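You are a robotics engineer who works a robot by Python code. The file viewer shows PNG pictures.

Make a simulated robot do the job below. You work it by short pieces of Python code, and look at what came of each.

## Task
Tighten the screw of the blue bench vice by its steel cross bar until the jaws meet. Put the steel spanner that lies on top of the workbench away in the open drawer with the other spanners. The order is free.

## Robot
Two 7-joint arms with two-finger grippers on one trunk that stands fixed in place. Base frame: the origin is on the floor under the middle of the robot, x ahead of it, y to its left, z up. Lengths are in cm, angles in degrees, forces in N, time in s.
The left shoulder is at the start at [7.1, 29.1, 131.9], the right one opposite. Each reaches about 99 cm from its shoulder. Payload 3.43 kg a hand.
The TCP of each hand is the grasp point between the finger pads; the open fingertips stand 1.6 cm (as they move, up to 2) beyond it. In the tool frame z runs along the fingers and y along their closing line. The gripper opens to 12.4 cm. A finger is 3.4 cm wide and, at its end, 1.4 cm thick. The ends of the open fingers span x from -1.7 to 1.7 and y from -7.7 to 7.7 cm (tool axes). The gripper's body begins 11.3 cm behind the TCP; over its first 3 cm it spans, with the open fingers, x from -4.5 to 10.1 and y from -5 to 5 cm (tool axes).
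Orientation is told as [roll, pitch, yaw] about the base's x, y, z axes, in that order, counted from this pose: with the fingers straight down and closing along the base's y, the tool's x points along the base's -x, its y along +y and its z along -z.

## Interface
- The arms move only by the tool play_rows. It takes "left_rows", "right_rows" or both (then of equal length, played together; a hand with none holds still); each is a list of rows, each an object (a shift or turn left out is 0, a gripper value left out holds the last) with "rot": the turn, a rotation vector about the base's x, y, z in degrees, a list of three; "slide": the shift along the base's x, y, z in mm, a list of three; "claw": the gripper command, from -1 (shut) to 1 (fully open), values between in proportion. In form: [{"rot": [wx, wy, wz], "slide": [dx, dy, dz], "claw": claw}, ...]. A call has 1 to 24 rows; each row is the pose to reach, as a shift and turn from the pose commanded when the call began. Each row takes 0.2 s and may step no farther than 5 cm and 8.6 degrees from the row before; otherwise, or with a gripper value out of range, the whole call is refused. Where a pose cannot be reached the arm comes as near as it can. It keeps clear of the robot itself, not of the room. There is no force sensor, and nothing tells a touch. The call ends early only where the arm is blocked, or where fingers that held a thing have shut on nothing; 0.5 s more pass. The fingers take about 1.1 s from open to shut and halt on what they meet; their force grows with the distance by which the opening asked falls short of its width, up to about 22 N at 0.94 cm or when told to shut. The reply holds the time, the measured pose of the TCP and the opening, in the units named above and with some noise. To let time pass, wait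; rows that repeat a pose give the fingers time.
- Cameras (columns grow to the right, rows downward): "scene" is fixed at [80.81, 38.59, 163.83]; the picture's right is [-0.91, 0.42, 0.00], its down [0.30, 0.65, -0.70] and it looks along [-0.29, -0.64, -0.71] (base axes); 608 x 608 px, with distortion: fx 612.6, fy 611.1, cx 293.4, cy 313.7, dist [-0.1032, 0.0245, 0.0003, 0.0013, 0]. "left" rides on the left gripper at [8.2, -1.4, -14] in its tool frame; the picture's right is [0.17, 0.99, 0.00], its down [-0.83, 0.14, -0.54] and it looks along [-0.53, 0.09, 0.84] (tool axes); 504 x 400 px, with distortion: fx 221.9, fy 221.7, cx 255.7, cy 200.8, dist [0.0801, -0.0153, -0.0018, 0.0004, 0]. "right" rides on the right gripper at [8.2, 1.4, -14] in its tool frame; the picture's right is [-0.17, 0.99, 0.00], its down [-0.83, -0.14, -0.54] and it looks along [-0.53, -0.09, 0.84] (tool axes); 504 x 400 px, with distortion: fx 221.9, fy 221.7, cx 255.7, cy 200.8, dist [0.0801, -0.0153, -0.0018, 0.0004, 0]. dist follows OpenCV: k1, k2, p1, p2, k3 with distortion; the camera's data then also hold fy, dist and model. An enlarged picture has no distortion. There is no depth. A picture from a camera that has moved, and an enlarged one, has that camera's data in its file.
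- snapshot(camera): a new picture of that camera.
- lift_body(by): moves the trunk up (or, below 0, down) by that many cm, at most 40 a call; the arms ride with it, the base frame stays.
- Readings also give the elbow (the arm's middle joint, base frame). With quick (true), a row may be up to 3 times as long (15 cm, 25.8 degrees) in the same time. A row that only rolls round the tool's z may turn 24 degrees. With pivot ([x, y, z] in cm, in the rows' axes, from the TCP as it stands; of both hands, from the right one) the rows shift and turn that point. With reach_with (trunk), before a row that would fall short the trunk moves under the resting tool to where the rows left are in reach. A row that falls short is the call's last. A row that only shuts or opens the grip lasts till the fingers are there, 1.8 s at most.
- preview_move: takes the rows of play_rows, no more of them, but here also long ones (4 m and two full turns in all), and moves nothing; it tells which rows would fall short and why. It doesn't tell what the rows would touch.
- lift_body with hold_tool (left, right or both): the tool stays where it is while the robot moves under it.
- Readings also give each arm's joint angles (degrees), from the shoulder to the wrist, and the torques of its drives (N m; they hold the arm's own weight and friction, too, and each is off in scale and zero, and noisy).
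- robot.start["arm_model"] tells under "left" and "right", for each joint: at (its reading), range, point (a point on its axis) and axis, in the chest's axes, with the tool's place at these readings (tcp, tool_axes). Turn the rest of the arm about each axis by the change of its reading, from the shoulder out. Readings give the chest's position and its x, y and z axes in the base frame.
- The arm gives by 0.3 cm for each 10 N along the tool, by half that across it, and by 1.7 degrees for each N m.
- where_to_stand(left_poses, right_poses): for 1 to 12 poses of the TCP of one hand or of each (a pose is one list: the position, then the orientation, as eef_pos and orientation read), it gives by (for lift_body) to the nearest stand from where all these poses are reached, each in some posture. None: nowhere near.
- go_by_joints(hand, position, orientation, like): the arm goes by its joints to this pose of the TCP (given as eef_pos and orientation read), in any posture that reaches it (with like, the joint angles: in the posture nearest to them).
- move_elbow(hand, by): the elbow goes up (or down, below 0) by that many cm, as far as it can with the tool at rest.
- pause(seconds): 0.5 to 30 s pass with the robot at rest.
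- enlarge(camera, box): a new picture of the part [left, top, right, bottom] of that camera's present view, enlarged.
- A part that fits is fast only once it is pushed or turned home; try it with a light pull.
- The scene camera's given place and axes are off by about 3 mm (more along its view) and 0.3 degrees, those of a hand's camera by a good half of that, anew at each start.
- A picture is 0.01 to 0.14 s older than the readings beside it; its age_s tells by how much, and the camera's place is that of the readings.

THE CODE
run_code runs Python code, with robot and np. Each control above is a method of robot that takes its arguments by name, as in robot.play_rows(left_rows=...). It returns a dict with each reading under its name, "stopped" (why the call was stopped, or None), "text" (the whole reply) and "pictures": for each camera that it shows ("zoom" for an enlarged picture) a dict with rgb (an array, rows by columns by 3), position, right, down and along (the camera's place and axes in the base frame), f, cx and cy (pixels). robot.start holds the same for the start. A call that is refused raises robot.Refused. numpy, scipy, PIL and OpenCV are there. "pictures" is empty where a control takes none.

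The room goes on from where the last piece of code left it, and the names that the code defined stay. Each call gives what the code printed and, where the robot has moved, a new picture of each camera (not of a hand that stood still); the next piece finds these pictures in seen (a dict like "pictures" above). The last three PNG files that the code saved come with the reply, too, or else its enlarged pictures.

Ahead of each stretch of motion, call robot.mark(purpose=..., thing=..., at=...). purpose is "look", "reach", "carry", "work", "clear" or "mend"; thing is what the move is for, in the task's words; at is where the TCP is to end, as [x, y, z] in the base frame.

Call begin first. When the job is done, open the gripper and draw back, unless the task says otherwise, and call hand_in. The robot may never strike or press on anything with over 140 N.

Request:
begin()

```text
The code runs in /workdir/runs/start0.
time_s: 0.0
left_eef_pos: [60.05, 14.91, 114.39]
left_orientation: [0.0, 0.0, 0.0]
left_width: 12.41
left_joint angles: [141.3, 15.6, -106.9, 83.2, -83.7, 25.7, 155.3]
left_joint torques: [22.22, 3.6, 8.23, -6.35, -0.25, 0.15, 0.32]
left_elbow: [41.52, 36.36, 147.57]
right_eef_pos: [47.13, -36.87, 116.44]
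right_orientation: [-0.1, 0.0, 0.0]
right_width: 12.43
right_joint angles: [-5.1, 137.6, 36.9, 119.4, -64.7, 31.6, 154.2]
right_joint torques: [20.46, 7.92, 8.59, -3.94, 0.1, 0.06, 0.05]
right_elbow: [24.42, -53.73, 156.15]
trunk travel left (down, up): [-47.3, 11.8]
chest position: [5.3, -0.04, 132.81]
chest axes: [[0.9023, 0.0, -0.4312], [0.0, 1.0, 0.0], [0.4312, 0.0, 0.9023]]
at 0 s; pictures: scene, right, left
```

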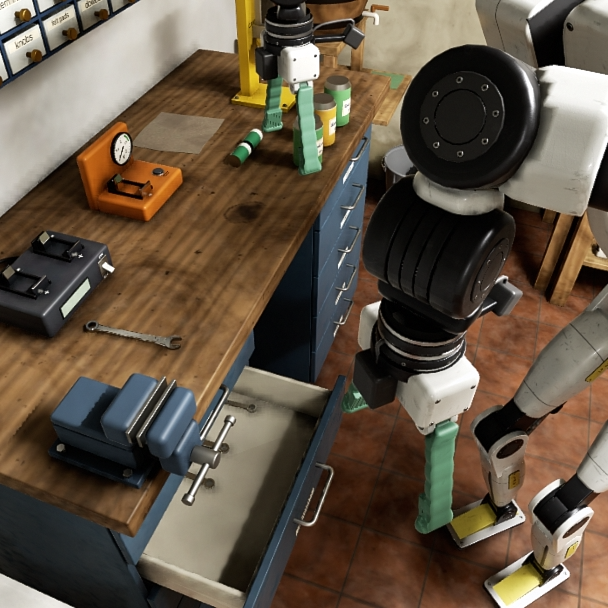

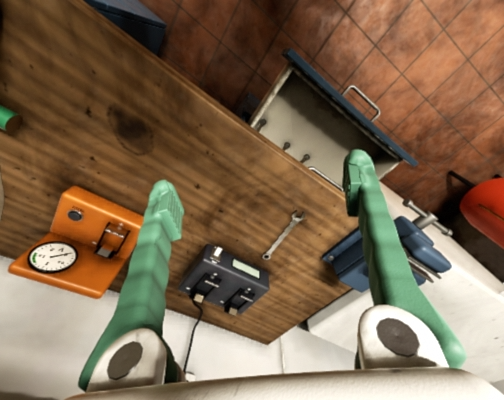

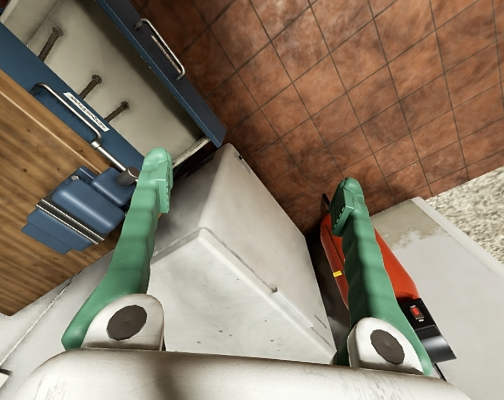

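```python
import numpy as np, cv2
from PIL import Image
print(robot.start.keys())
for k,v in robot.start['pictures'].items():
    print(k,{a:(b if a!='rgb' else b.shape) for a,b in v.items()})
print(robot.start['arm_model'])
z1=robot.enlarge(camera='scene',box=[30,350,270,530])
print(z1['text']); 
print({a:(b if a!='rgb' else b.shape) for a,b in z1['pictures']['zoom'].items()})
z2=robot.enlarge(camera='left',box=[0,100,200,280])
z3=robot.enlarge(camera='right',box=[310,170,470,310])
```

```text
dict_keys(['stopped', 'text', 'time_s', 'left_eef_pos', 'left_orientation', 'left_width', 'left_joint angles', 'left_joint torques', 'left_elbow', 'right_eef_pos', 'right_orientation', 'right_width', 'right_joint angles', 'right_joint torques', 'right_elbow', 'trunk travel left (down, up)', 'chest position', 'chest axes', 'pictures', 'arm_model'])
scene {'position': array([ 80.81,  38.59, 163.83]), 'right': array([-0.9072,  0.4206,  0.    ]), 'down': array([ 0.2999,  0.6468, -0.7012]), 'along': array([-0.2949, -0.6361, -0.713 ]), 'f': 612.6, 'cx': 293.4, 'cy': 313.7, 'fy': 611.1, 'dist': array([-0.1032,  0.0245,  0.0003,  0.0013,  0.    ]), 'model': 'radial', 'age_s': 0.031, 'rgb': (608, 608, 3)}
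right {'position': array([ 38.91, -35.42, 130.46]), 'right': array([ 1.654e-01,  9.863e-01, -2.000e-04]), 'down': array([ 0.8304, -0.1391,  0.5396]), 'along': array([ 0.5321, -0.0894, -0.842 ]), 'f': 221.9, 'cx': 255.7, 'cy': 200.8, 'fy': 221.7, 'dist': array([ 0.0801, -0.0153, -0.0018,  0.0004,  0.    ]), 'model': 'radial', 'age_s': 0.026, 'rgb': (400, 504, 3)}
left {'position': array([ 51.72,  13.54, 128.43]), 'right': array([-0.1657,  0.9862, -0.    ]), 'down': array([0.8304, 0.1395, 0.5394]), 'along': array([ 0.532 ,  0.0893, -0.8421]), 'f': 221.9, 'cx': 255.7, 'cy': 200.8, 'fy': 221.7, 'dist': array([ 0.0801, -0.0153, -0.0018,  0.0004,  0.    ]), 'model': 'radial', 'age_s': 0.031, 'rgb': (400, 504, 3)}
{'left': {'at': [141.35, 15.63, -106.93, 83.24, -83.65, 25.71, 155.34], 'range': [[-66.0, 170.0], [-23.0, 147.0], [-147.0, 147.0], [2.0, 144.0], [-84.0, 84.0], [-115.0, 115.0], [-172.0, 172.0]], 'point': [[2.0, 21.6, 0.0], [2.0, 29.1, 0.0], [8.94, 32.21, 8.68], [26.39, 36.51, 29.0], [40.72, 13.43, 34.36], [46.69, 14.89, 29.2], [49.06, 14.89, 24.23]], 'axis': [[0.0, -1.0, 0.0], [-0.7809, 0.0, 0.6246], [-0.6015, -0.2695, -0.752], [0.6981, 0.2805, -0.6588], [-0.5516, -0.3761, -0.7445], [-0.3766, 0.9087, -0.18], [-0.4312, 0.0, 0.9022]], 'slides': [False, False, False, False, False, False, False], 'tcp': [57.26, 14.89, 7.09], 'tool_axes': [[-0.9022, -0.0001, -0.4312], [-0.0001, 1.0, -0.0001], [0.4312, 0.0, -0.9022]]}, 'right': {'at': [-5.07, 137.56, 36.87, 119.42, -64.73, 31.59, 154.24], 'range': [[-66.0, 170.0], [-23.0, 147.0], [-147.0, 147.0], [2.0, 144.0], [-84.0, 84.0], [-115.0, 115.0], [-172.0, 172.0]], 'point': [[2.0, -21.61, 0.0], [2.0, -29.1, 0.0], [2.75, -36.89, 8.49], [7.18, -53.64, 29.35], [27.74, -35.12, 29.97], [34.11, -36.94, 25.44], [36.48, -36.94, 20.48]],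 'axis': [[0.0, -1.0, 0.0], [-0.9961, 0.0, 0.0884], [0.0653, -0.6748, 0.7351], [-0.5499, 0.5904, 0.5908], [0.4659, -0.3703, 0.8036], [0.3921, 0.9006, 0.1877], [0.4317, 0.0, -0.902]], 'slides': [False, False, False, False, False, False, False], 'tcp': [44.69, -36.94, 3.34], 'tool_axes': [[-0.902, 0.0001, -0.4317], [0.0001, 1.0, 0.0], [0.4317, 0.0, -0.902]]}}
2.44 times; it has an f, cx and cy of its own
{'position': array([ 80.81,  38.59, 163.83]), 'right': array([-0.9072,  0.4206,  0.    ]), 'down': array([ 0.2999,  0.6468, -0.7012]), 'along': array([-0.2949, -0.6361, -0.713 ]), 'f': 1495.1, 'cx': 665.0, 'cy': -14.0, 'age_s': 0.031, 'rgb': (608, 608, 3)}
at 0 s; pictures: 002_zoom.png, 003_zoom.png, 004_zoom.png
```

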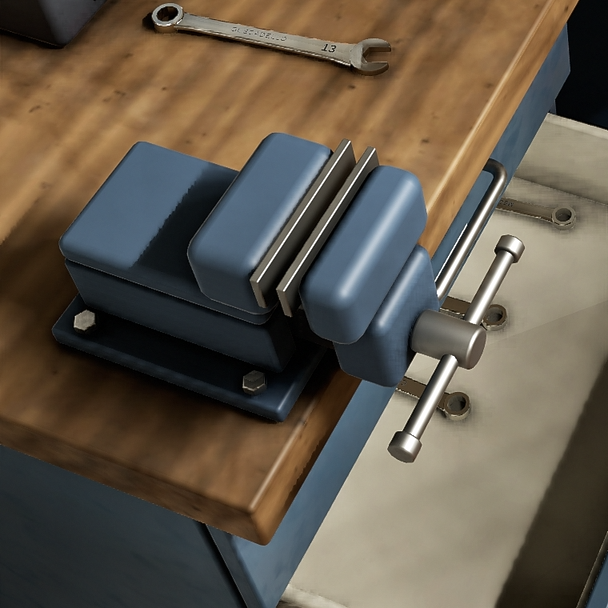

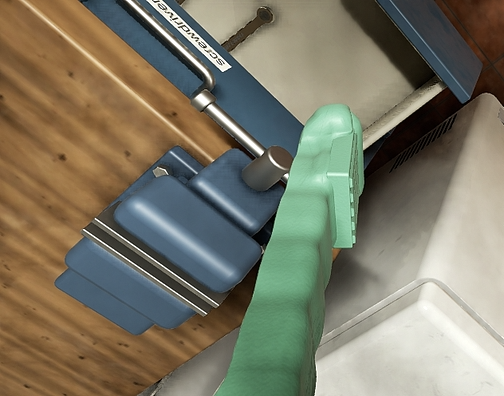

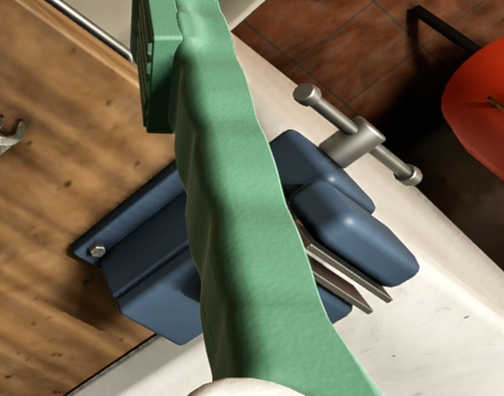

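```python
def ray(p,uv):
    u,v=uv
    if 'dist' in p:
        K=np.array([[p['f'],0,p['cx']],[0,p.get('fy',p['f']),p['cy']],[0,0,1]])
        x,y=cv2.undistortPoints(np.array([[[u,v]]],float),K,np.array(p['dist'],float)).ravel()
    else:
        x=(u-p['cx'])/p['f']; y=(v-p['cy'])/p['f']
    d=x*np.array(p['right'])+y*np.array(p['down'])+np.array(p['along'])
    return np.array(p['position'],float), d/np.linalg.norm(d)
def tri(*obs):
    A=np.zeros((3,3));b=np.zeros(3);R=[]
    for p,uv in obs:
        o,d=ray(p,uv);M=np.eye(3)-np.outer(d,d);A+=M;b+=M@o;R.append((o,M))
    X=np.linalg.solve(A,b)
    return X,[round(float(np.linalg.norm(M@(X-o))),2) for o,M in R]
def onz(p,uv,z):
    o,d=ray(p,uv);return o+d*(z-o[2])/d[2]
def proj(p,X):
    X=np.array(X,float)-p['position']
    c=np.array([X@p['right'],X@p['down'],X@p['along']])
    if 'dist' in p:
        K=np.array([[p['f'],0,p['cx']],[0,p.get('fy',p['f']),p['cy']],[0,0,1]])
        return cv2.projectPoints(c[None],np.zeros(3),np.zeros(3),K,np.array(p['dist'],float))[0].ravel()
    return np.array([p['f']*c[0]/c[2]+p['cx'],p['f']*c[1]/c[2]+p['cy']])
def zoom(cam,box):
    return robot.enlarge(camera=cam,box=[int(b) for b in box])['pictures']['zoom']
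np.set_printoptions(precision=2,suppress=True)
Z1,Z2,Z3=[z['pictures']['zoom'] for z in (z1,z2,z3)]
S0=robot.start['pictures']
A=zoom('scene',[155,405,265,515])
B=zoom('left',[70,130,160,200])
C=zoom('right',[385,185,470,252])
```

```text
at 0 s; pictures: 005_zoom.png, 006_zoom.png, 007_zoom.png
```

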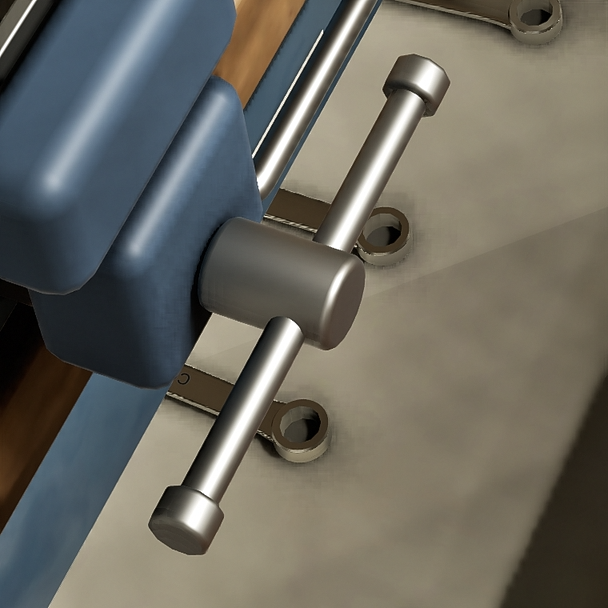

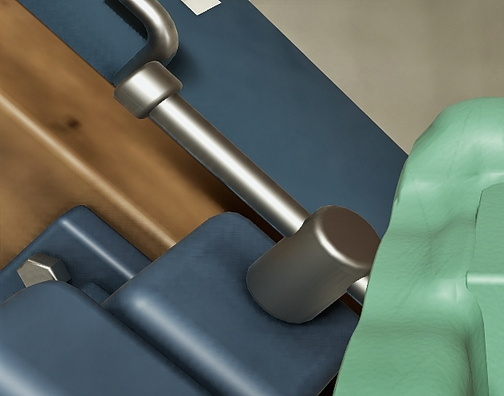

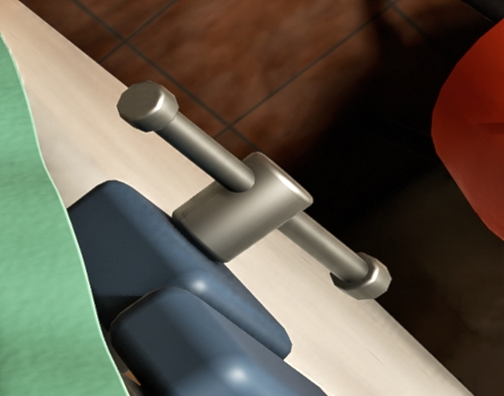

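```python
k1,e=tri((A,(416,85)),(B,(148,90)),(C,(149,106)));print('knob far',k1,e)
k2,e=tri((A,(186,520)),(C,(361,277)));print('knob near',k2,e)
h,e=tri((A,(343,302)),(B,(346,236)));print('hub face',h,e)
print('mid',(k1+k2)/2,np.linalg.norm(k1-k2),(k2-k1)/np.linalg.norm(k1-k2))
# jaw plates' near corners
print('mov jaw',tri((Z1,(283,292)),(Z2,(217,305)),(Z3,(390,299))))
print('fix jaw',tri((Z1,(255,280)),(Z2,(205,315)),(Z3,(370,311))))
print('mov jaw far',tri((Z1,(372,148)),(Z2,(95,220))))
print('fix jaw far',tri((Z1,(347,140)),(Z2,(82,231))))
D=zoom('scene',[75,280,195,390])
E=zoom('right',[245,200,325,270])
F=zoom('scene',[105,360,205,460])
```

```text
knob far [68.29 -9.77 92.46] [0.09, 0.07, 0.15]
knob near [77.48 -0.67 92.45] [0.11, 0.11]
hub face [72.09 -4.58 92.41] [0.04, 0.04]
mid [72.88 -5.22 92.46] 12.938267999454728 [ 0.71  0.7  -0.  ]
mov jaw (array([ 80.72,  -6.51, 100.77]), [0.09, 0.06, 0.13])
fix jaw (array([ 81.82,  -7.61, 100.85]), [0.06, 0.07, 0.09])
mov jaw far (array([ 74.07, -13.06, 100.87]), [0.07, 0.07])
fix jaw far (array([ 75.13, -14.16, 100.89]), [0.05, 0.05])
at 0 s; pictures: 008_zoom.png, 009_zoom.png, 010_zoom.png
```

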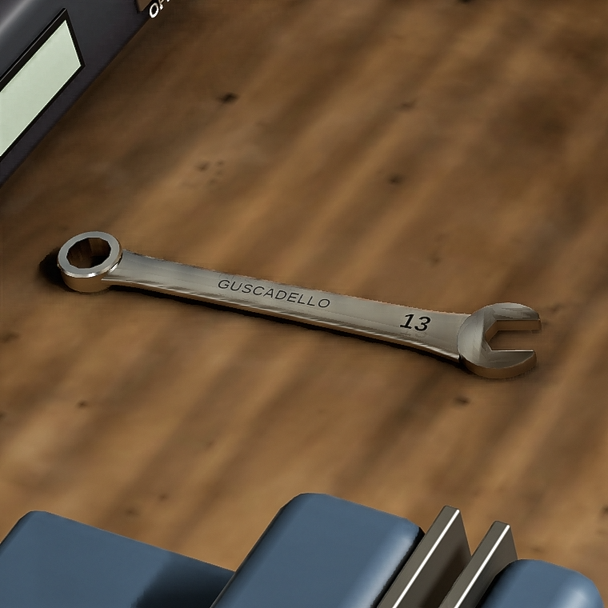

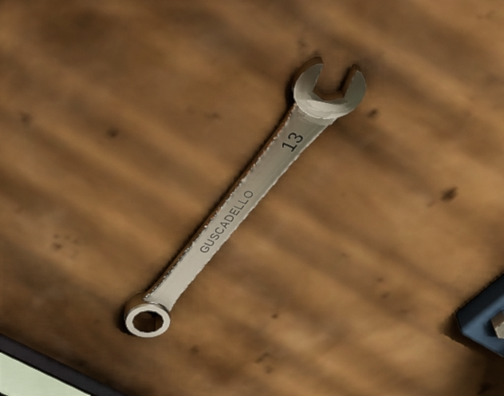

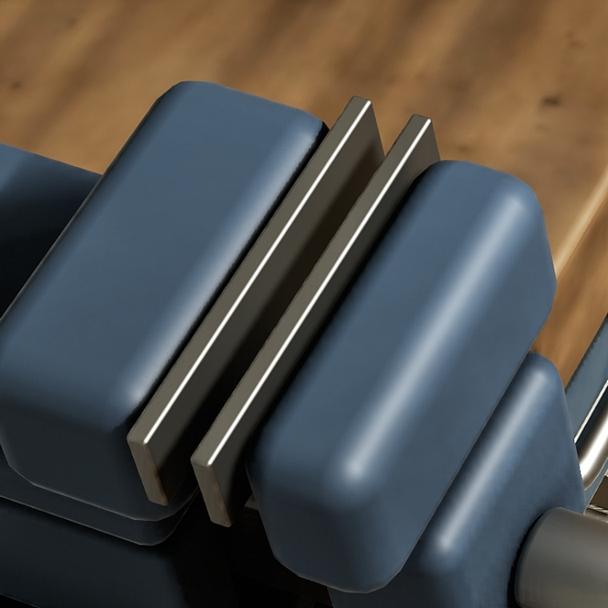

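```python
ring,e=tri((D,(89,252)),(E,(147,321)));print('ring',ring,e)
t13,e=tri((D,(415,322)),(E,(292,141)));print('13',t13,e)
print('G',tri((D,(223,284)),(E,(206,248))))
print('O',tri((D,(324,303)),(E,(249,194))))
print('tipA',tri((D,(540,318)),(E,(322,63))))
print('tipB',tri((D,(536,352)),(E,(357,69))))
for uv in [(128,440),(145,445),(192,460),(210,465),(353,96),(370,100),(413,114),(430,118)]:
    X=onz(F,uv,100.9);print(uv,X,X@np.array([-.704,.71,0]))
G=zoom('scene',[120,350,370,600])
H=zoom('right',[230,30,430,200])
I=zoom('left',[0,0,240,190])
```

```text
ring [ 82.16 -39.82  89.51] [0.12, 0.12]
13 [ 73.   -32.4   89.15] [0.13, 0.13]
G (array([ 78.37, -36.66,  89.25]), [0.09, 0.09])
O (array([ 75.53, -34.45,  89.22]), [0.13, 0.13])
tipA (array([ 69.19, -30.88,  89.12]), [0.16, 0.16])
tipB (array([ 69.76, -29.51,  89.07]), [0.16, 0.16])
(128, 440) [ 81.99  -7.63 100.9 ] -63.134797382315476
(145, 445) [ 81.7   -7.36 100.9 ] -62.74598434417052
(192, 460) [ 80.92  -6.61 100.9 ] -61.66109855312468
(210, 465) [ 80.62  -6.34 100.9 ] -61.256669536908944
(353, 96) [ 75.28 -14.39 100.9 ] -63.21042367741913
(370, 100) [ 74.97 -14.12 100.9 ] -62.80222858933131
(413, 114) [ 74.22 -13.34 100.9 ] -61.72123790299181
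(430, 118) [ 73.91 -13.08 100.9 ] -61.31631177285835
at 0 s; pictures: 011_zoom.png, 012_zoom.png, 013_zoom.png
```

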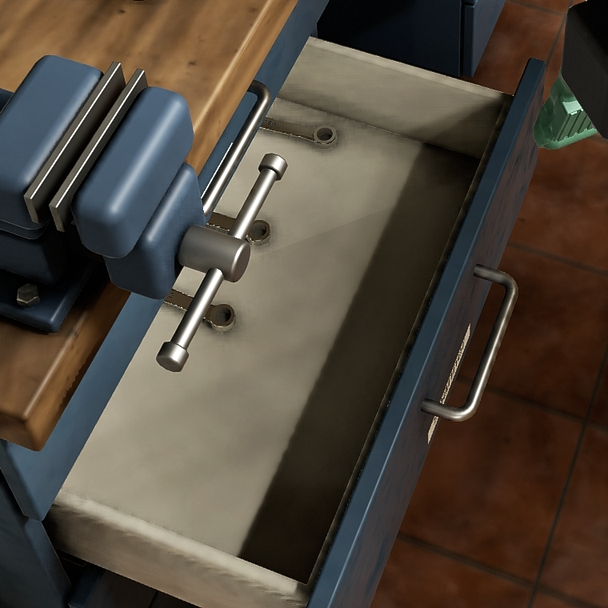

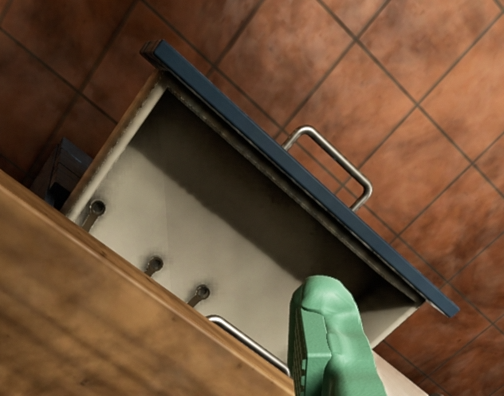

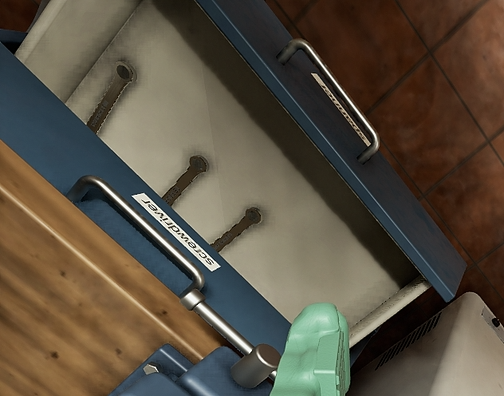

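```python
U=np.array([np.cos(np.radians(45)),np.sin(np.radians(45)),0]);N=np.array([-U[1],U[0],0]);Zv=np.array([0,0,1.])
def b(X): return np.array([X@U,X@N,X[2]])
def w(u,n,z): return u*U+n*N+z*Zv
def T(name,*o):
    X,e=tri(*o);print(name,X,'bench',b(X),e);return X
T('ring1',(G,(325,134)),(H,(97,208)),(I,(124,71)))
T('ring2',(G,(259,231)),(H,(157,264)),(I,(198,164)))
T('ring3',(G,(222,314)),(H,(203,292)),(I,(253,215)))
T('front top far',(G,(536,60)),(H,(160,46)))
T('front top near',(H,(454,311)),(I,(449,297)))
T('handle a',(G,(478,270)),(H,(286,147)),(I,(283,59)))
T('handle b',(G,(425,406)),(H,(353,208)),(I,(362,159)))
T('side near front top',(G,(308,595)),(H,(420,303)),(I,(428,283)))
T('side far front top',(G,(512,96)),(H,(162,76)))
T('top handle corner',(G,(264,93)),(H,(216,319)),(I,(90,180)))
print('k1',b(k1),'k2',b(k2),'h',b(h),'ring',b(ring),'13',b(t13))
T('bolt',(Z3,(97,250)),(B,(38,268)))
T('knot1',(D,(395,181)),(E,(113,133)))
for uv in [(255,505),(455,195),(540,60)]:print('edge',b(onz(Z1,uv,88.6)))
```

```text
ring1 [ 56.4  -35.93  55.88] bench [ 14.47 -65.29  55.88] [0.3, 0.34, 0.12]
ring2 [ 65.42 -28.74  56.15] bench [ 25.94 -66.58  56.15] [0.25, 0.25, 0.02]
ring3 [ 70.85 -22.53  56.02] bench [ 34.17 -66.03  56.02] [0.12, 0.15, 0.06]
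front top far [ 39.56 -27.54  67.39] bench [  8.5  -47.45  67.39] [0.16, 0.16]
front top near [73.99  6.72 67.21] bench [ 57.07 -47.57  67.21] [0.0, 0.0]
handle a [ 51.85 -13.61  63.06] bench [ 27.03 -46.29  63.06] [0.12, 0.05, 0.11]
handle b [60.27 -5.28 62.83] bench [ 38.88 -46.35  62.83] [0.04, 0.07, 0.1]
side near front top [73.36  3.83 64.68] bench [ 54.59 -49.16  64.68] [0.39, 0.12, 0.3]
side far front top [ 42.15 -27.1   64.32] bench [ 10.64 -48.96  64.32] [0.33, 0.33]
top handle corner [ 64.15 -25.33  79.05] bench [ 27.45 -63.27  79.05] [0.13, 0.12, 0.07]
k1 [ 41.38 -55.2   92.46] k2 [ 54.31 -55.26  92.45] h [ 47.74 -54.22  92.41] ring [ 29.93 -86.25  89.51] 13 [ 28.71 -74.53  89.15]
bolt [ 83.09 -22.23  86.44] bench [ 43.03 -74.48  86.44] [3.99, 3.99]
knot1 [ 71.74 -39.74  88.61] bench [ 22.62 -78.83  88.61] [0.16, 0.16]
edge [ 58.35 -62.39  88.6 ]
edge [ 36.53 -61.29  88.6 ]
edge [ 24.42 -60.81  88.6 ]
at 0 s; pictures: none, as the robot has not moved
```

```python
from scipy.spatial.transform import Rotation as Rot, Slerp
R0=np.diag([-1.,1,-1])
def o2R(o): return Rot.from_euler('xyz',o,degrees=True).as_matrix()@R0
def R2o(R): return Rot.from_matrix(R@R0.T).as_euler('xyz',degrees=True)
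J=zoom('scene',[380,420,500,540])
K=zoom('scene',[240,70,350,180])
L=zoom('left',[120,135,200,225])
print(robot.where_to_stand(right_poses=[[76.5,-35.3,90.6,0,0,-39]])['text'])
P=w(27,-55.5,57.4);print(P)
print(robot.where_to_stand(right_poses=[list(P)+[0,0,45]])['text'])
print(robot.where_to_stand(right_poses=[[76.5,-35.3,90.6,0,0,-39],[76.5,-35.3,100,0,0,-39],list(w(27,-55.5,98))+[0,0,45],list(P)+[0,0,45]])['text'])
T('jaw body front corner',(A,(228,80)),(B,(228,214)))
# hub base
for uv in [(198,280),(228,218),(215,312)]:print(b(onz(A,uv,92.45)))
print(b(onz(C,(198,238),92.45)), b(onz(C,(285,178),92.45)))
```

```text
by: -30.0
[ 58.34 -20.15  57.4 ]
by: -20.0
by: -10.0
jaw body front corner [72.51 -9.81 92.69] bench [ 44.33 -58.2   92.69] [1.62, 1.62]
[ 48.47 -57.8   92.45]
[ 46.61 -57.9   92.45]
[ 49.13 -57.    92.45]
[ 47.87 -57.76  92.45] [ 47.97 -54.4   92.45]
at 0 s; pictures: scene, 014_zoom.png, 015_zoom.png, 016_zoom.png
```

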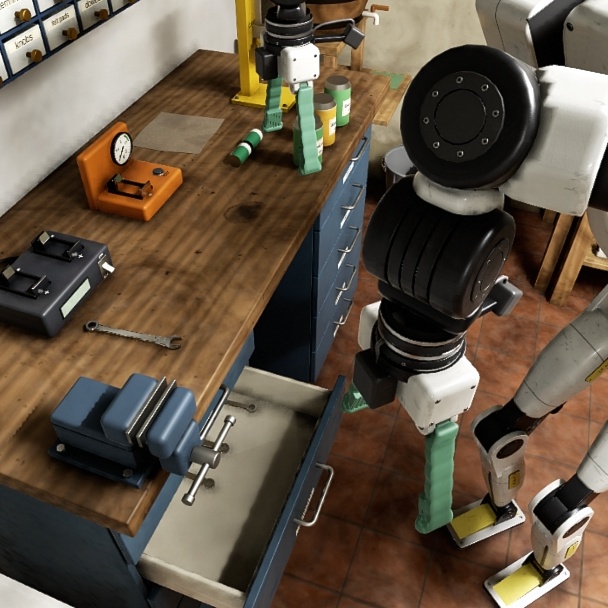

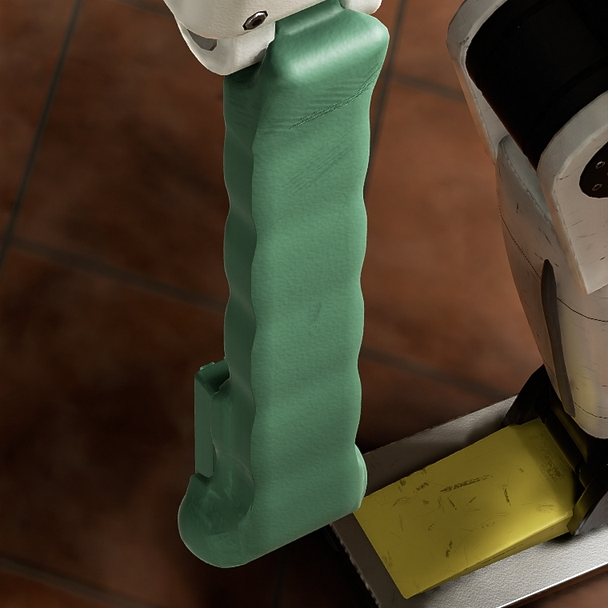

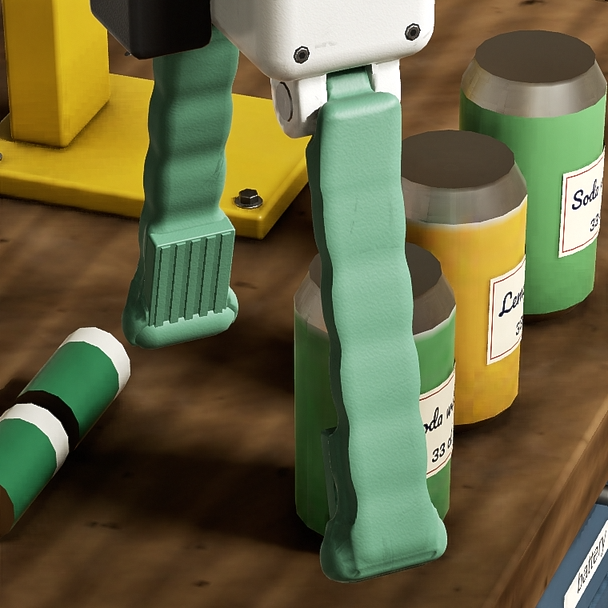

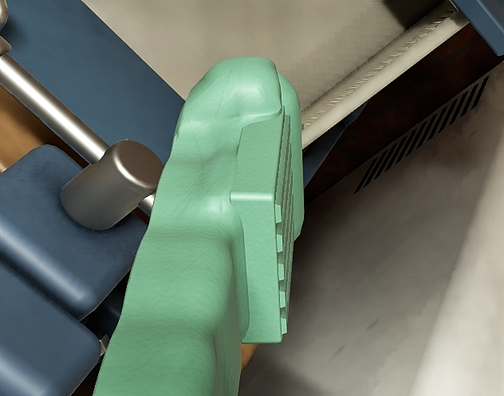

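```python
print('upper jaw front',b(onz(F,(355,470),100)),b(onz(F,(385,590),95.5)),b(onz(F,(553,300),95.5)))
AM=robot.start['arm_model']
def fk(hand,q,rd):
    m=AM[hand];Rm=np.eye(3);t=np.zeros(3);pts=[]
    for i in range(7):
        a=np.array(m['axis'][i]);p=np.array(m['point'][i])
        pts.append(Rm@p+t)
        Ri=Rot.from_rotvec(a/np.linalg.norm(a)*np.radians(q[i]-m['at'][i])).as_matrix()
        t=Rm@(p-Ri@p)+t;Rm=Rm@Ri
        pts[-1]=(pts[-1],Rm@a)
    Cx=np.array(rd['chest axes']).T;cp=np.array(rd['chest position'])
    return Cx@(Rm@np.array(m['tcp'])+t)+cp, Cx@Rm@np.array(m['tool_axes']).T,[(Cx@p+cp,Cx@a) for p,a in pts]
cmd={h:[np.array(robot.start[h+'_eef_pos'],float),o2R([0,0,0])] for h in('left','right')}
last=robot.start
def mkrows(hand,poses):
    p0,Rc=cmd[hand];rows=[]
    for p,R,c in poses:
        r={'slide':[float(x) for x in (np.array(p)-p0)*10],'rot':[float(x) for x in Rot.from_matrix(R@Rc.T).as_rotvec(degrees=True)]}
        if c is not None:r['claw']=float(c)
        rows.append(r)
    return rows
def play(left=None,right=None,**kw):
    global last
    a={}
    if left:a['left_rows']=mkrows('left',left)
    if right:a['right_rows']=mkrows('right',right)
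    r=robot.play_rows(**a,**kw);last=r
    for h,ps in(('left',left),('right',right)):
        if ps:
            if r['stopped'] is None: cmd[h]=[np.array(ps[-1][0],float),ps[-1][1]]
            else: cmd[h]=[np.array(r[h+'_eef_pos'],float),o2R(r[h+'_orientation'])]
            print(h,'err',np.array(r[h+'_eef_pos'])-ps[-1][0])
    print(r['text']);return r
def prev(left=None,right=None):
    a={}
    if left:a['left_rows']=mkrows('left',left)
    if right:a['right_rows']=mkrows('right',right)
    r=robot.preview_move(**a);print(r['text']);return r
def bez(P,t):
    P=[np.array(p,float) for p in P]
    while len(P)>1:P=[(1-t)*a+t*c for a,c in zip(P[:-1],P[1:])]
    return P[0]
def slerp(Ra,Rb,t): return Rot.from_rotvec(Rot.from_matrix(Rb@Ra.T).as_rotvec()*t).as_matrix()@Ra
def trap(t,a=0.2):
    t=min(max(t,0),1);v=1/(1-a)
    return v*t*t/(2*a) if t<a else (1-v*(1-t)**2/(2*a) if t>1-a else v*(t-a/2))
def steps(hand,poses):
    p,R=cmd[hand];o=[]
    for q,S,c in poses:
        o.append((round(float(np.linalg.norm(q-p)),1),round(float(np.degrees(Rot.from_matrix(S@R.T).magnitude())),1)));p,R=q,S
    return o
UC,ZC,RC=47.83,92.45,4.5
def crank(phi,n,r=RC): return w(UC-r*np.sin(np.radians(phi)),n,ZC+r*np.cos(np.radians(phi)))
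def Rv(roll):
    z=-N;x=-Zv;y=np.cross(z,x)
    return Rot.from_rotvec(z*np.radians(roll)).as_matrix()@np.column_stack([x,y,z])
def approach(roll,n=20):
    p0,Ra=cmd['left'];pe=crank(35,-55.0)
    P=[p0,p0+w(-3,-2,-8),pe+w(1,10,1),pe]
    return [(bez(P,trap((i+1)/n)),slerp(Ra,Rv(roll),trap((i+1)/(n-2),0.15)),max(-1,1-2*(i+1)/10)) for i in range(n)]
for roll in(0,45,-45,90,-90):
    print('roll',roll,np.degrees(Rot.from_matrix(Rv(roll)@cmd['left'][1].T).magnitude()),R2o(Rv(roll)))
    ps=approach(roll)+[(crank(f,-56),Rv(roll),None) for f in(90,180,270,360)]
    r=prev(left=ps)
print(r.keys())
```

```text
upper jaw front [ 51.15 -59.08 100.  ] [ 51.25 -59.07  95.5 ] [ 43.21 -59.08  95.5 ]
solution.py:74: UserWarning: Gimbal lock detected. Setting third angle to zero since it is not possible to uniquely determine all angles.
roll 0 98.42105811814942 [-45. -90.   0.]
every row is in reach
roll 45 119.99999999999999 [  90.  -45. -135.]
every row is in reach
roll -45 90.00000000000001 [-90. -45.  45.]
every row is in reach
roll 90 148.60028519008094 [  90.    0. -135.]
left hand would fall short: row 13 (row 13: joint 3 at its end (1 is at the shoulder); short by 1.9 cm and 9.0 degrees; another posture of the arm reaches the last pose; with reach_with the robot looks for a place from which the rows are in reach)
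roll -90 98.42105811814943 [-90.   0.  45.]
every row is in reach
dict_keys(['stopped', 'text', 'every row is in reach', 'pictures'])
at 0 s; pictures: scene
```

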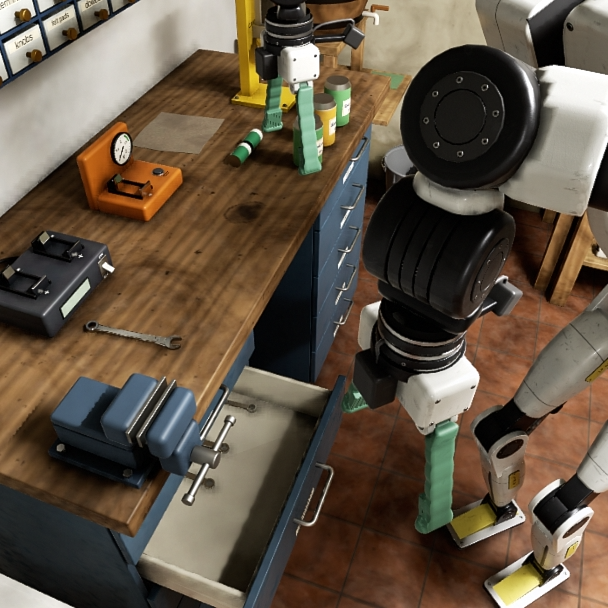

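```python
import warnings;warnings.filterwarnings('ignore')
def jac(hand,q,rd):
    p,R,ax=fk(hand,q,rd)
    return p,R,np.array([np.r_[np.cross(a,p-o),a] for o,a in ax]).T,ax
def ik(hand,q,p,R,rd,it=60):
    q=np.array(q,float);rg=np.array(AM[hand]['range'])
    for _ in range(it):
        pc,Rc,Jm,ax=jac(hand,q,rd)
        e=np.r_[p-pc,Rot.from_matrix(R@Rc.T).as_rotvec()*20];Jm=Jm.copy();Jm[3:]*=20
        dq=Jm.T@np.linalg.solve(Jm@Jm.T+1*np.eye(6),e)
        q=np.clip(q+np.degrees(dq),rg[:,0],rg[:,1])
    return q,np.linalg.norm(e),ax
for roll in(0,-45,-90):
    q=last['left_joint angles']
    ps=approach(roll)+[(crank(f,-56),Rv(roll),None) for f in(90,180,270,360)]
    for i,(p,R,c) in enumerate(ps):
        q,e,ax=ik('left',q,p,R,last)
        if i in(9,19,20,21,22,23):print(roll,i,q,round(e,2),'elbow',ax[3][0])
ps=approach(-45,16)
print(steps('left',ps));print([b(p[0]) for p in ps])
```

```text
0 9 [ 117.43   32.93 -109.15  116.81  -30.01  -41.59  132.1 ] 0.0 elbow [ 41.07  47.43 132.01]
0 19 [  89.91   14.43 -120.19   73.59   45.51  -15.11   75.15] 0.0 elbow [ 40.63  35.96 114.07]
0 20 [  85.25    9.79 -120.24   65.49   46.91  -13.04   75.67] 0.0 elbow [ 39.44  32.87 111.19]
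0 21 [  80.05    6.84 -119.36   48.07   47.44   -2.77   83.  ] 0.0 elbow [ 37.57  30.87 108.29]
0 22 [  86.26   11.98 -119.29   54.38   44.73   -3.05   84.91] 0.0 elbow [ 39.67  34.31 111.88]
0 23 [  91.62   14.47 -120.37   70.31   43.88  -13.04   79.09] 0.0 elbow [ 41.13  35.99 115.07]
-45 9 [ 112.12   38.36 -102.1   113.73  -28.23  -28.1   148.13] 0.0 elbow [ 39.13  50.48 129.36]
-45 19 [  81.42   17.54 -103.42   75.31   36.14   -8.47  109.43] 0.0 elbow [ 37.84  37.68 110.22]
-45 20 [  77.74   12.68 -103.84   67.51   38.19   -5.63  109.39] 0.0 elbow [ 36.84  34.46 107.91]
-45 21 [  74.6     9.33 -102.69   51.23   38.84    5.38  115.32] 0.0 elbow [ 35.71  32.21 106.2 ]
-45 22 [  80.04   14.58 -102.31   57.06   35.43    4.29  117.52] 0.0 elbow [ 37.67  35.71 109.31]
-45 23 [  83.51   17.51 -103.54   72.07   34.64   -6.47  112.99] 0.0 elbow [ 38.61  37.66 111.35]
-90 9 [103.31  41.4  -89.88 108.78 -32.3  -14.81 165.43] 0.0 elbow [ 37.39  52.1  125.39]
-90 19 [ 72.33  18.28 -86.44  76.74  25.63  -3.59 143.48] 0.0 elbow [ 34.6   38.09 106.39]
-90 20 [ 69.65  13.53 -87.27  69.29  27.96  -0.04 142.75] 0.0 elbow [ 33.78  34.95 104.65]
-90 21 [ 68.61  10.34 -86.15  54.06  28.17  11.35 147.14] 0.0 elbow [ 33.5   32.82 104.02]
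-90 22 [ 73.27  15.41 -85.32  59.31  24.39   9.51 149.71] 0.0 elbow [ 35.36  36.2  106.62]
-90 23 [ 74.72  18.27 -86.34  73.55  24.08  -1.66 146.54] 0.0 elbow [ 35.65  38.08 107.56]
[(0.3, 1.8), (1.0, 5.4), (1.7, 7.5), (2.3, 7.6), (2.4, 7.6), (2.5, 7.6), (2.6, 7.6), (2.6, 7.6), (2.7, 7.6), (2.7, 7.6), (2.6, 7.6), (2.6, 7.5), (2.5, 5.4), (1.9, 1.8), (1.1, 0.0), (0.4, 0.0)]
[array([ 52.89, -32.  , 114.1 ]), array([ 52.56, -32.28, 113.21]), array([ 51.99, -32.89, 111.72]), array([ 51.26, -33.93, 109.82]), array([ 50.52, -35.24, 107.93]), array([ 49.79, -36.79, 106.08]), array([ 49.07, -38.54, 104.31]), array([ 48.38, -40.46, 102.64]), array([ 47.72, -42.53, 101.09]), array([ 47.11, -44.72,  99.71]), array([ 46.56, -46.99,  98.5 ]), array([ 46.08, -49.33,  97.51]), array([ 45.67, -51.68,  96.75]), array([ 45.41, -53.53,  96.34]), array([ 45.29, -54.63,  96.18]), array([ 45.25, -55.  ,  96.14])]
at 0 s; pictures: none, as the robot has not moved
```

```python
RV=Rv(-45)
ps=approach(-45,16)
robot.mark(purpose='reach',thing='steel cross bar of the blue bench vice',at=[float(x) for x in ps[-1][0]])
r=play(left=ps)
A2=zoom('scene',[155,380,295,520])
```

```text
left err [-0.05 -0.11  0.04]
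time_s: 3.7
left_eef_pos: [70.84, -7.01, 96.18]
left_orientation: [-89.8, -45.1, 45.0]
left_width: 0.0
left_joint angles: [83.9, 17.0, -107.9, 75.3, 38.6, -10.5, 112.2]
left_joint torques: [20.04, 1.08, 9.23, 0.34, 2.05, 0.46, 0.34]
left_elbow: [38.47, 37.49, 111.38]
right_eef_pos: [47.13, -36.87, 116.44]
right_orientation: [-0.1, 0.0, 0.0]
right_width: 12.43
right_joint angles: [-5.1, 137.6, 36.9, 119.4, -64.7, 31.6, 154.2]
right_joint torques: [20.34, 7.68, 8.19, -3.8, 0.08, 0.11, 0.08]
right_elbow: [24.42, -53.73, 156.15]
left joints allow a turn about the tool's z of: [310.0, -130.0]
trunk travel left (down, up): [-47.3, 11.8]
chest position: [5.3, -0.03, 132.81]
chest axes: [[0.9023, -0.0001, -0.4312], [0.0, 1.0, -0.0001], [0.4312, 0.0, 0.9023]]
at 4 s; pictures: scene, left, 028_zoom.png
```

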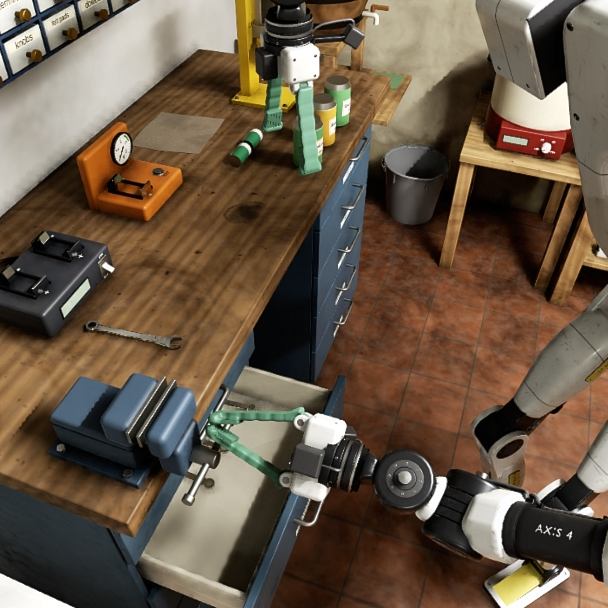

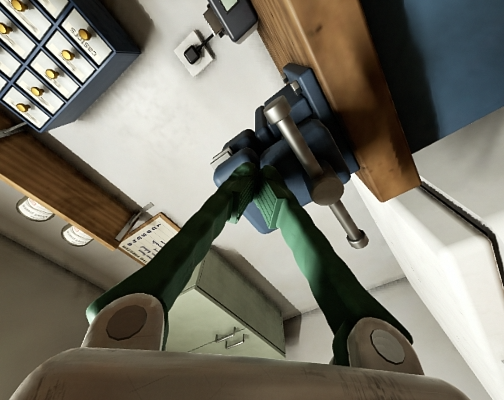

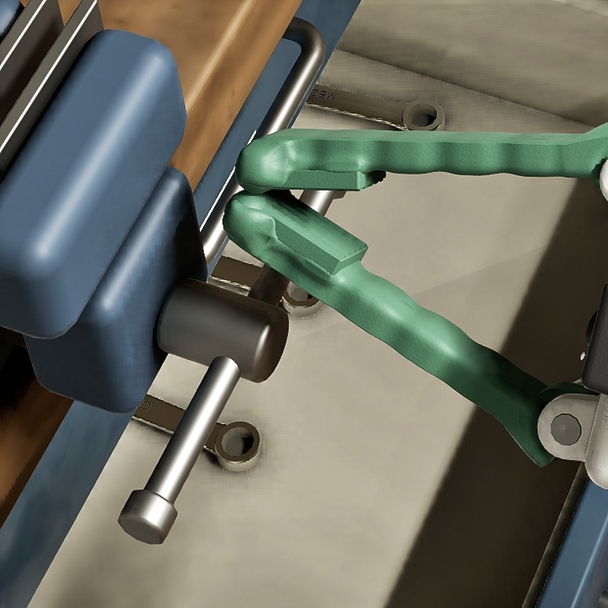

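```python
print('tip',b(onz(A2,(237,163),95.7)),b(onz(A2,(223,212),96.6)))
B2=zoom('left',[220,80,390,260])
```

```text
tip [ 43.92 -56.86  95.7 ] [ 46.24 -56.12  96.6 ]
at 4 s; pictures: 030_zoom.png
```

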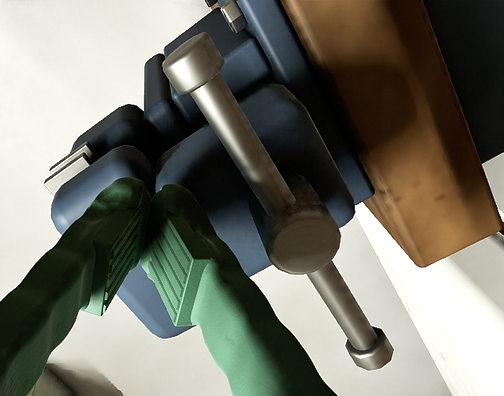

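```python
T('k1',(A,(416,85)),(B,(148,90)),(C,(149,106)),(B2,(193,63)))
T('k2',(A,(186,520)),(C,(361,277)),(B2,(369,349)))
hh=T('hub',(A,(343,302)),(B,(346,236)),(B2,(305,245)))
assert abs(b(hh)[0]-UC)<0.3 and abs(hh[2]-ZC)<0.3
RC=4.7
phis=[45,58,72,90,110,130,150,168,180]
ps=[(crank(f,-55.15,RC),RV,None) for f in phis]
robot.mark(purpose='work',thing='steel cross bar of the blue bench vice',at=[float(x) for x in ps[-1][0]])
r=play(left=ps)
A3=zoom('scene',[155,390,295,530])
F3=zoom('scene',[105,360,205,460])
```

```text
k1 [68.34 -9.84 92.19] bench [ 41.37 -55.28  92.19] [0.2, 0.03, 0.26, 0.27]
k2 [77.52 -0.74 92.2 ] bench [ 54.29 -55.34  92.2 ] [0.14, 0.25, 0.22]
hub [72.17 -4.72 92.04] bench [ 47.69 -54.37  92.04] [0.12, 0.15, 0.13]
Traceback (most recent call last):
  File "code11", line 5, in <module>
    assert abs(b(hh)[0]-UC)<0.3 and abs(hh[2]-ZC)<0.3
           ^^^^^^^^^^^^^^^^^^^^^^^^^^^^^^^^^^^^^^^^^^
AssertionError
at 4 s; pictures: none, as the robot has not moved
```

```python
UC,ZC,RC=47.78,92.12,4.7
phis=[45,58,72,90,110,130,150,168,180]
ps=[(crank(f,-55.2,RC),RV,None) for f in phis]
robot.mark(purpose='work',thing='steel cross bar of the blue bench vice',at=[float(x) for x in ps[-1][0]])
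r=play(left=ps)
A3=zoom('scene',[155,390,295,530])
F3=zoom('scene',[105,360,205,460])
```

```text
left err [-0.03  0.03  0.12]
time_s: 5.9
left_eef_pos: [72.79, -5.22, 87.54]
left_orientation: [-89.8, -45.0, 44.8]
left_width: 0.0
left_joint angles: [75.2, 10.0, -106.0, 52.0, 41.1, 3.9, 117.1]
left_joint torques: [19.32, 0.98, 7.03, -0.94, 2.29, 0.24, 0.3]
left_elbow: [36.01, 32.63, 106.24]
right_eef_pos: [47.14, -36.88, 116.44]
right_orientation: [-0.1, 0.0, 0.0]
right_width: 12.43
right_joint angles: [-5.1, 137.6, 36.9, 119.4, -64.7, 31.6, 154.2]
right_joint torques: [19.68, 8.19, 8.55, -4.09, 0.04, 0.08, 0.04]
right_elbow: [24.42, -53.73, 156.15]
left joints allow a turn about the tool's z of: [310.0, -140.0]
trunk travel left (down, up): [-47.3, 11.8]
chest position: [5.31, -0.05, 132.83]
chest axes: [[0.9023, 0.0, -0.431], [0.0, 1.0, 0.0], [0.431, 0.0, 0.9023]]
at 6 s; pictures: scene, left, 032_zoom.png, 033_zoom.png
```

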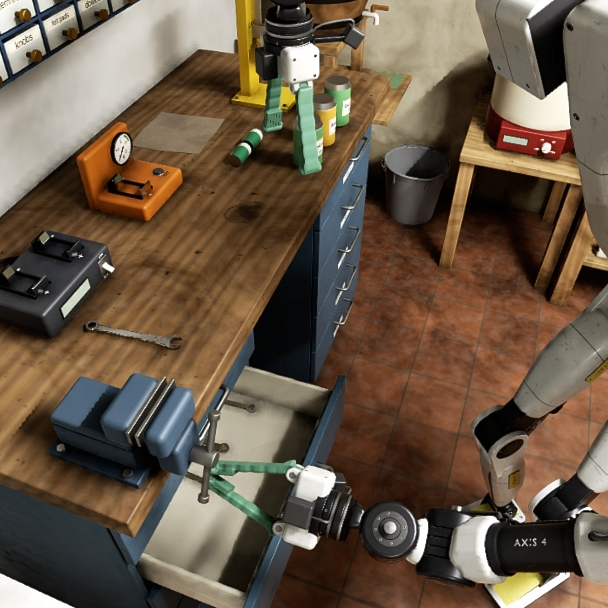

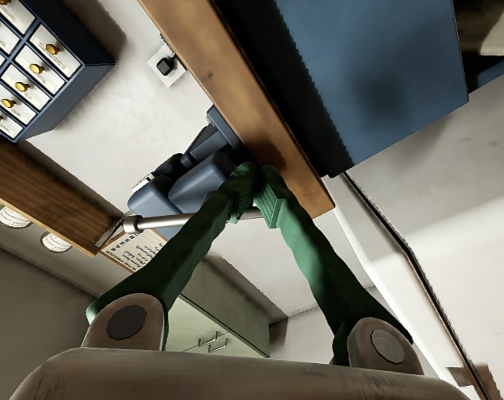

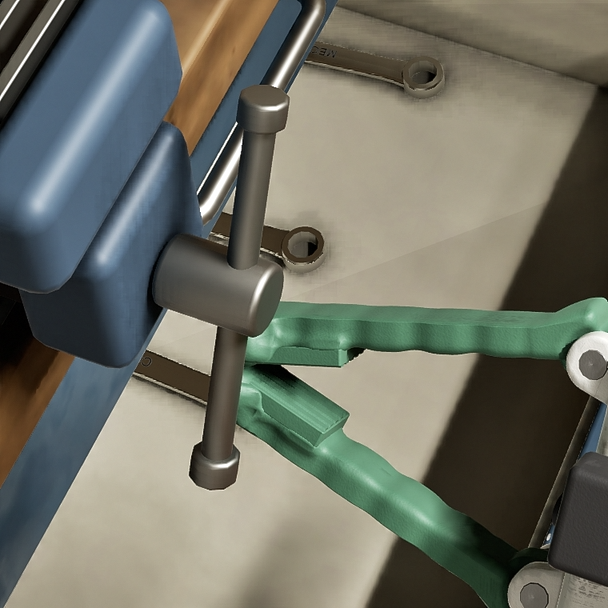

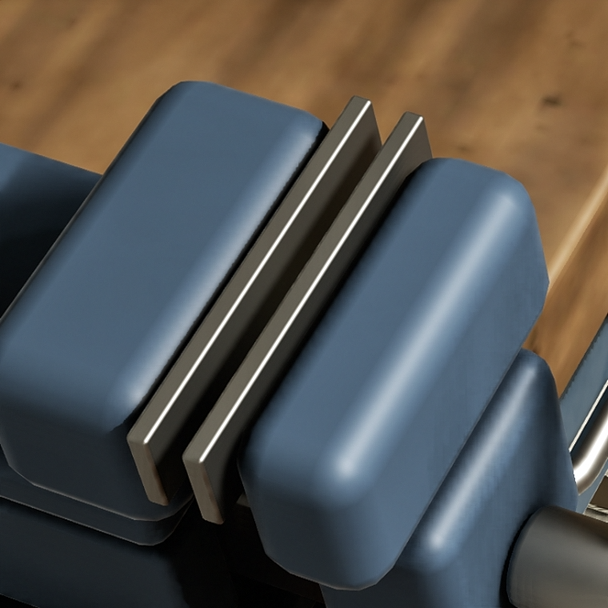

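```python
from scipy.ndimage import map_coordinates
from scipy.signal import find_peaks
def profile(p):
    g=p['rgb'].astype(float).mean(2);ns=np.arange(-63.8,-60.6,0.005);us=np.linspace(44.5,51.5,60)
    X=us[:,None,None]*U+ns[None,:,None]*N+100.9*Zv-p['position']
    x=p['f']*(X@p['right'])/(X@p['along'])+p['cx'];y=p['f']*(X@p['down'])/(X@p['along'])+p['cy']
    return ns,map_coordinates(g,[y,x],order=1).mean(0)
def peaks(p):
    ns,v=profile(p);pk,_=find_peaks(v,height=150,prominence=40);o=[]
    for k in pk:
        s=slice(k-15,k+16);wt=np.maximum(v[s]-130,0);o.append(float((ns[s]*wt).sum()/wt.sum()))
    return o
def onn(p,uv,n):
    o,d=ray(p,uv);return o+d*(n-o@N)/(d@N)
for p in(F,F3):
    k=peaks(p);print(k,np.diff(k)*10)
a1=b(onn(A3,(264,109),-55.45));a2=b(onn(A3,(214,466),-55.45));print(a1,a2,(a1+a2)/2)
d=a2-a1;print('bar phi',np.degrees(np.arctan2(-d[0],d[2]))%360)
ns,v=profile(F);print([(round(a,2),int(c)) for a,c in zip(ns[80:560:6],v[80:560:6])])
```

```text
[-63.01861368790004, -61.526321443736215] [14.92]
[-63.01860040824861, -61.72256867175132] [12.96]
[ 44.5  -55.45  97.77] [ 50.75 -55.45  86.26] [ 47.63 -55.45  92.01]
bar phi 208.4960664170794
[(np.float64(-63.4), 77), (np.float64(-63.37), 88), (np.float64(-63.34), 88), (np.float64(-63.31), 88), (np.float64(-63.28), 89), (np.float64(-63.25), 89), (np.float64(-63.22), 89), (np.float64(-63.19), 89), (np.float64(-63.16), 89), (np.float64(-63.13), 89), (np.float64(-63.1), 87), (np.float64(-63.07), 135), (np.float64(-63.04), 230), (np.float64(-63.01), 250), (np.float64(-62.98), 179), (np.float64(-62.95), 75), (np.float64(-62.92), 55), (np.float64(-62.89), 58), (np.float64(-62.86), 58), (np.float64(-62.83), 58), (np.float64(-62.8), 58), (np.float64(-62.77), 58), (np.float64(-62.74), 58), (np.float64(-62.71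), 59), (np.float64(-62.68), 59), (np.float64(-62.65), 59), (np.float64(-62.62), 59), (np.float64(-62.59), 59), (np.float64(-62.56), 58), (np.float64(-62.53), 55), (np.float64(-62.5), 51), (np.float64(-62.47), 44), (np.float64(-62.44), 37), (np.float64(-62.41), 29), (np.float64(-62.38), 23), (np.float64(-62.35), 18), (np.float64(-62.32), 16), (np.float64(-62.29), 16), (np.float64(-62.26), 16), (np.float64(-62.23), 17), (np.float64(-62.2), 17), (np.float64(-62.17), 17), (np.float64(-62.14), 17), (np.float64(-62.11), 17), (np.float64(-62.08), 17), (np.float64(-62.05), 18), (np.float64(-62.02), 18), (np.float64(-61.99), 16), (np.float64(-61.96), 39), (np.float64(-61.93), 69), (np.float64(-61.9), 86), (np.float64(-61.87), 94), (np.float64(-61.84), 94), (np.float64(-61.81), 94), (np.float64(-61.78), 94), (np.float64(-61.75), 94), (np.float64(-61.72), 94), (np.float64(-61.69), 94), (np.float64(-61.66), 94), (np.float64(-61.63), 93), (np.float64(-61.6), 94), (np.float64(-61.57), 162), (np.float64(-61.54), 244), (np.float64(-61.51), 243), (np.float64(-61.48), 149), (np.float64(-61.45), 55), (np.float64(-61.42), 44), (np.float64(-61.39), 46), (np.float64(-61.36), 47), (np.float64(-61.33), 47), (np.float64(-61.3), 47), (np.float64(-61.27), 47), (np.float64(-61.24), 46), (np.float64(-61.21), 43), (np.float64(-61.18), 39), (np.float64(-61.15), 32), (np.float64(-61.12), 24), (np.float64(-61.09), 18), (np.float64(-61.06), 10), (np.float64(-61.03), 4)]
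at 6 s; pictures: none, as the robot has not moved
```

```python
def nphi(f): return -55.3-0.6*(f-180)/360
phis=[180+445*trap((i+1)/24,0.08) for i in range(24)]
ps=[(crank(f,nphi(f),RC),RV,None) for f in phis]
robot.mark(purpose='work',thing='steel cross bar of the blue bench vice',at=[float(x) for x in ps[-1][0]])
r=play(left=ps)
A4=zoom('scene',[155,390,295,530])
F4=zoom('scene',[105,360,205,460])
k=peaks(F4);print(k,np.diff(k)*10)
```

```text
left err [-0.31 -0.42 -1.94]
time_s: 11.1
left_eef_pos: [76.41, -2.95, 89.77]
left_orientation: [-86.8, -45.0, 42.4]
left_width: 0.0
left_joint angles: [80.6, 12.7, -107.4, 53.6, 37.2, 3.4, 121.2]
left_joint torques: [44.55, 4.04, 21.66, -2.4, 13.17, -0.22, 0.59]
left_elbow: [37.94, 34.61, 109.38]
right_eef_pos: [47.31, -36.98, 116.51]
right_orientation: [0.0, 0.1, 0.0]
right_width: 12.43
right_joint angles: [-5.0, 137.6, 36.9, 119.4, -64.8, 31.7, 154.2]
right_joint torques: [20.85, 8.16, 8.61, -3.78, -0.03, 0.05, 0.09]
right_elbow: [24.23, -53.31, 156.2]
left joints allow a turn about the tool's z of: [320.0, -140.0]
trunk travel left (down, up): [-47.3, 11.8]
chest position: [5.59, -0.22, 132.59]
chest axes: [[0.9012, 0.0004, -0.4333], [0.0, 1.0, 0.001], [0.4333, -0.0009, 0.9012]]
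[-63.0195786382291, -62.42164218980771] [5.98]
at 11 s; pictures: scene, left, 036_zoom.png, 037_zoom.png
```

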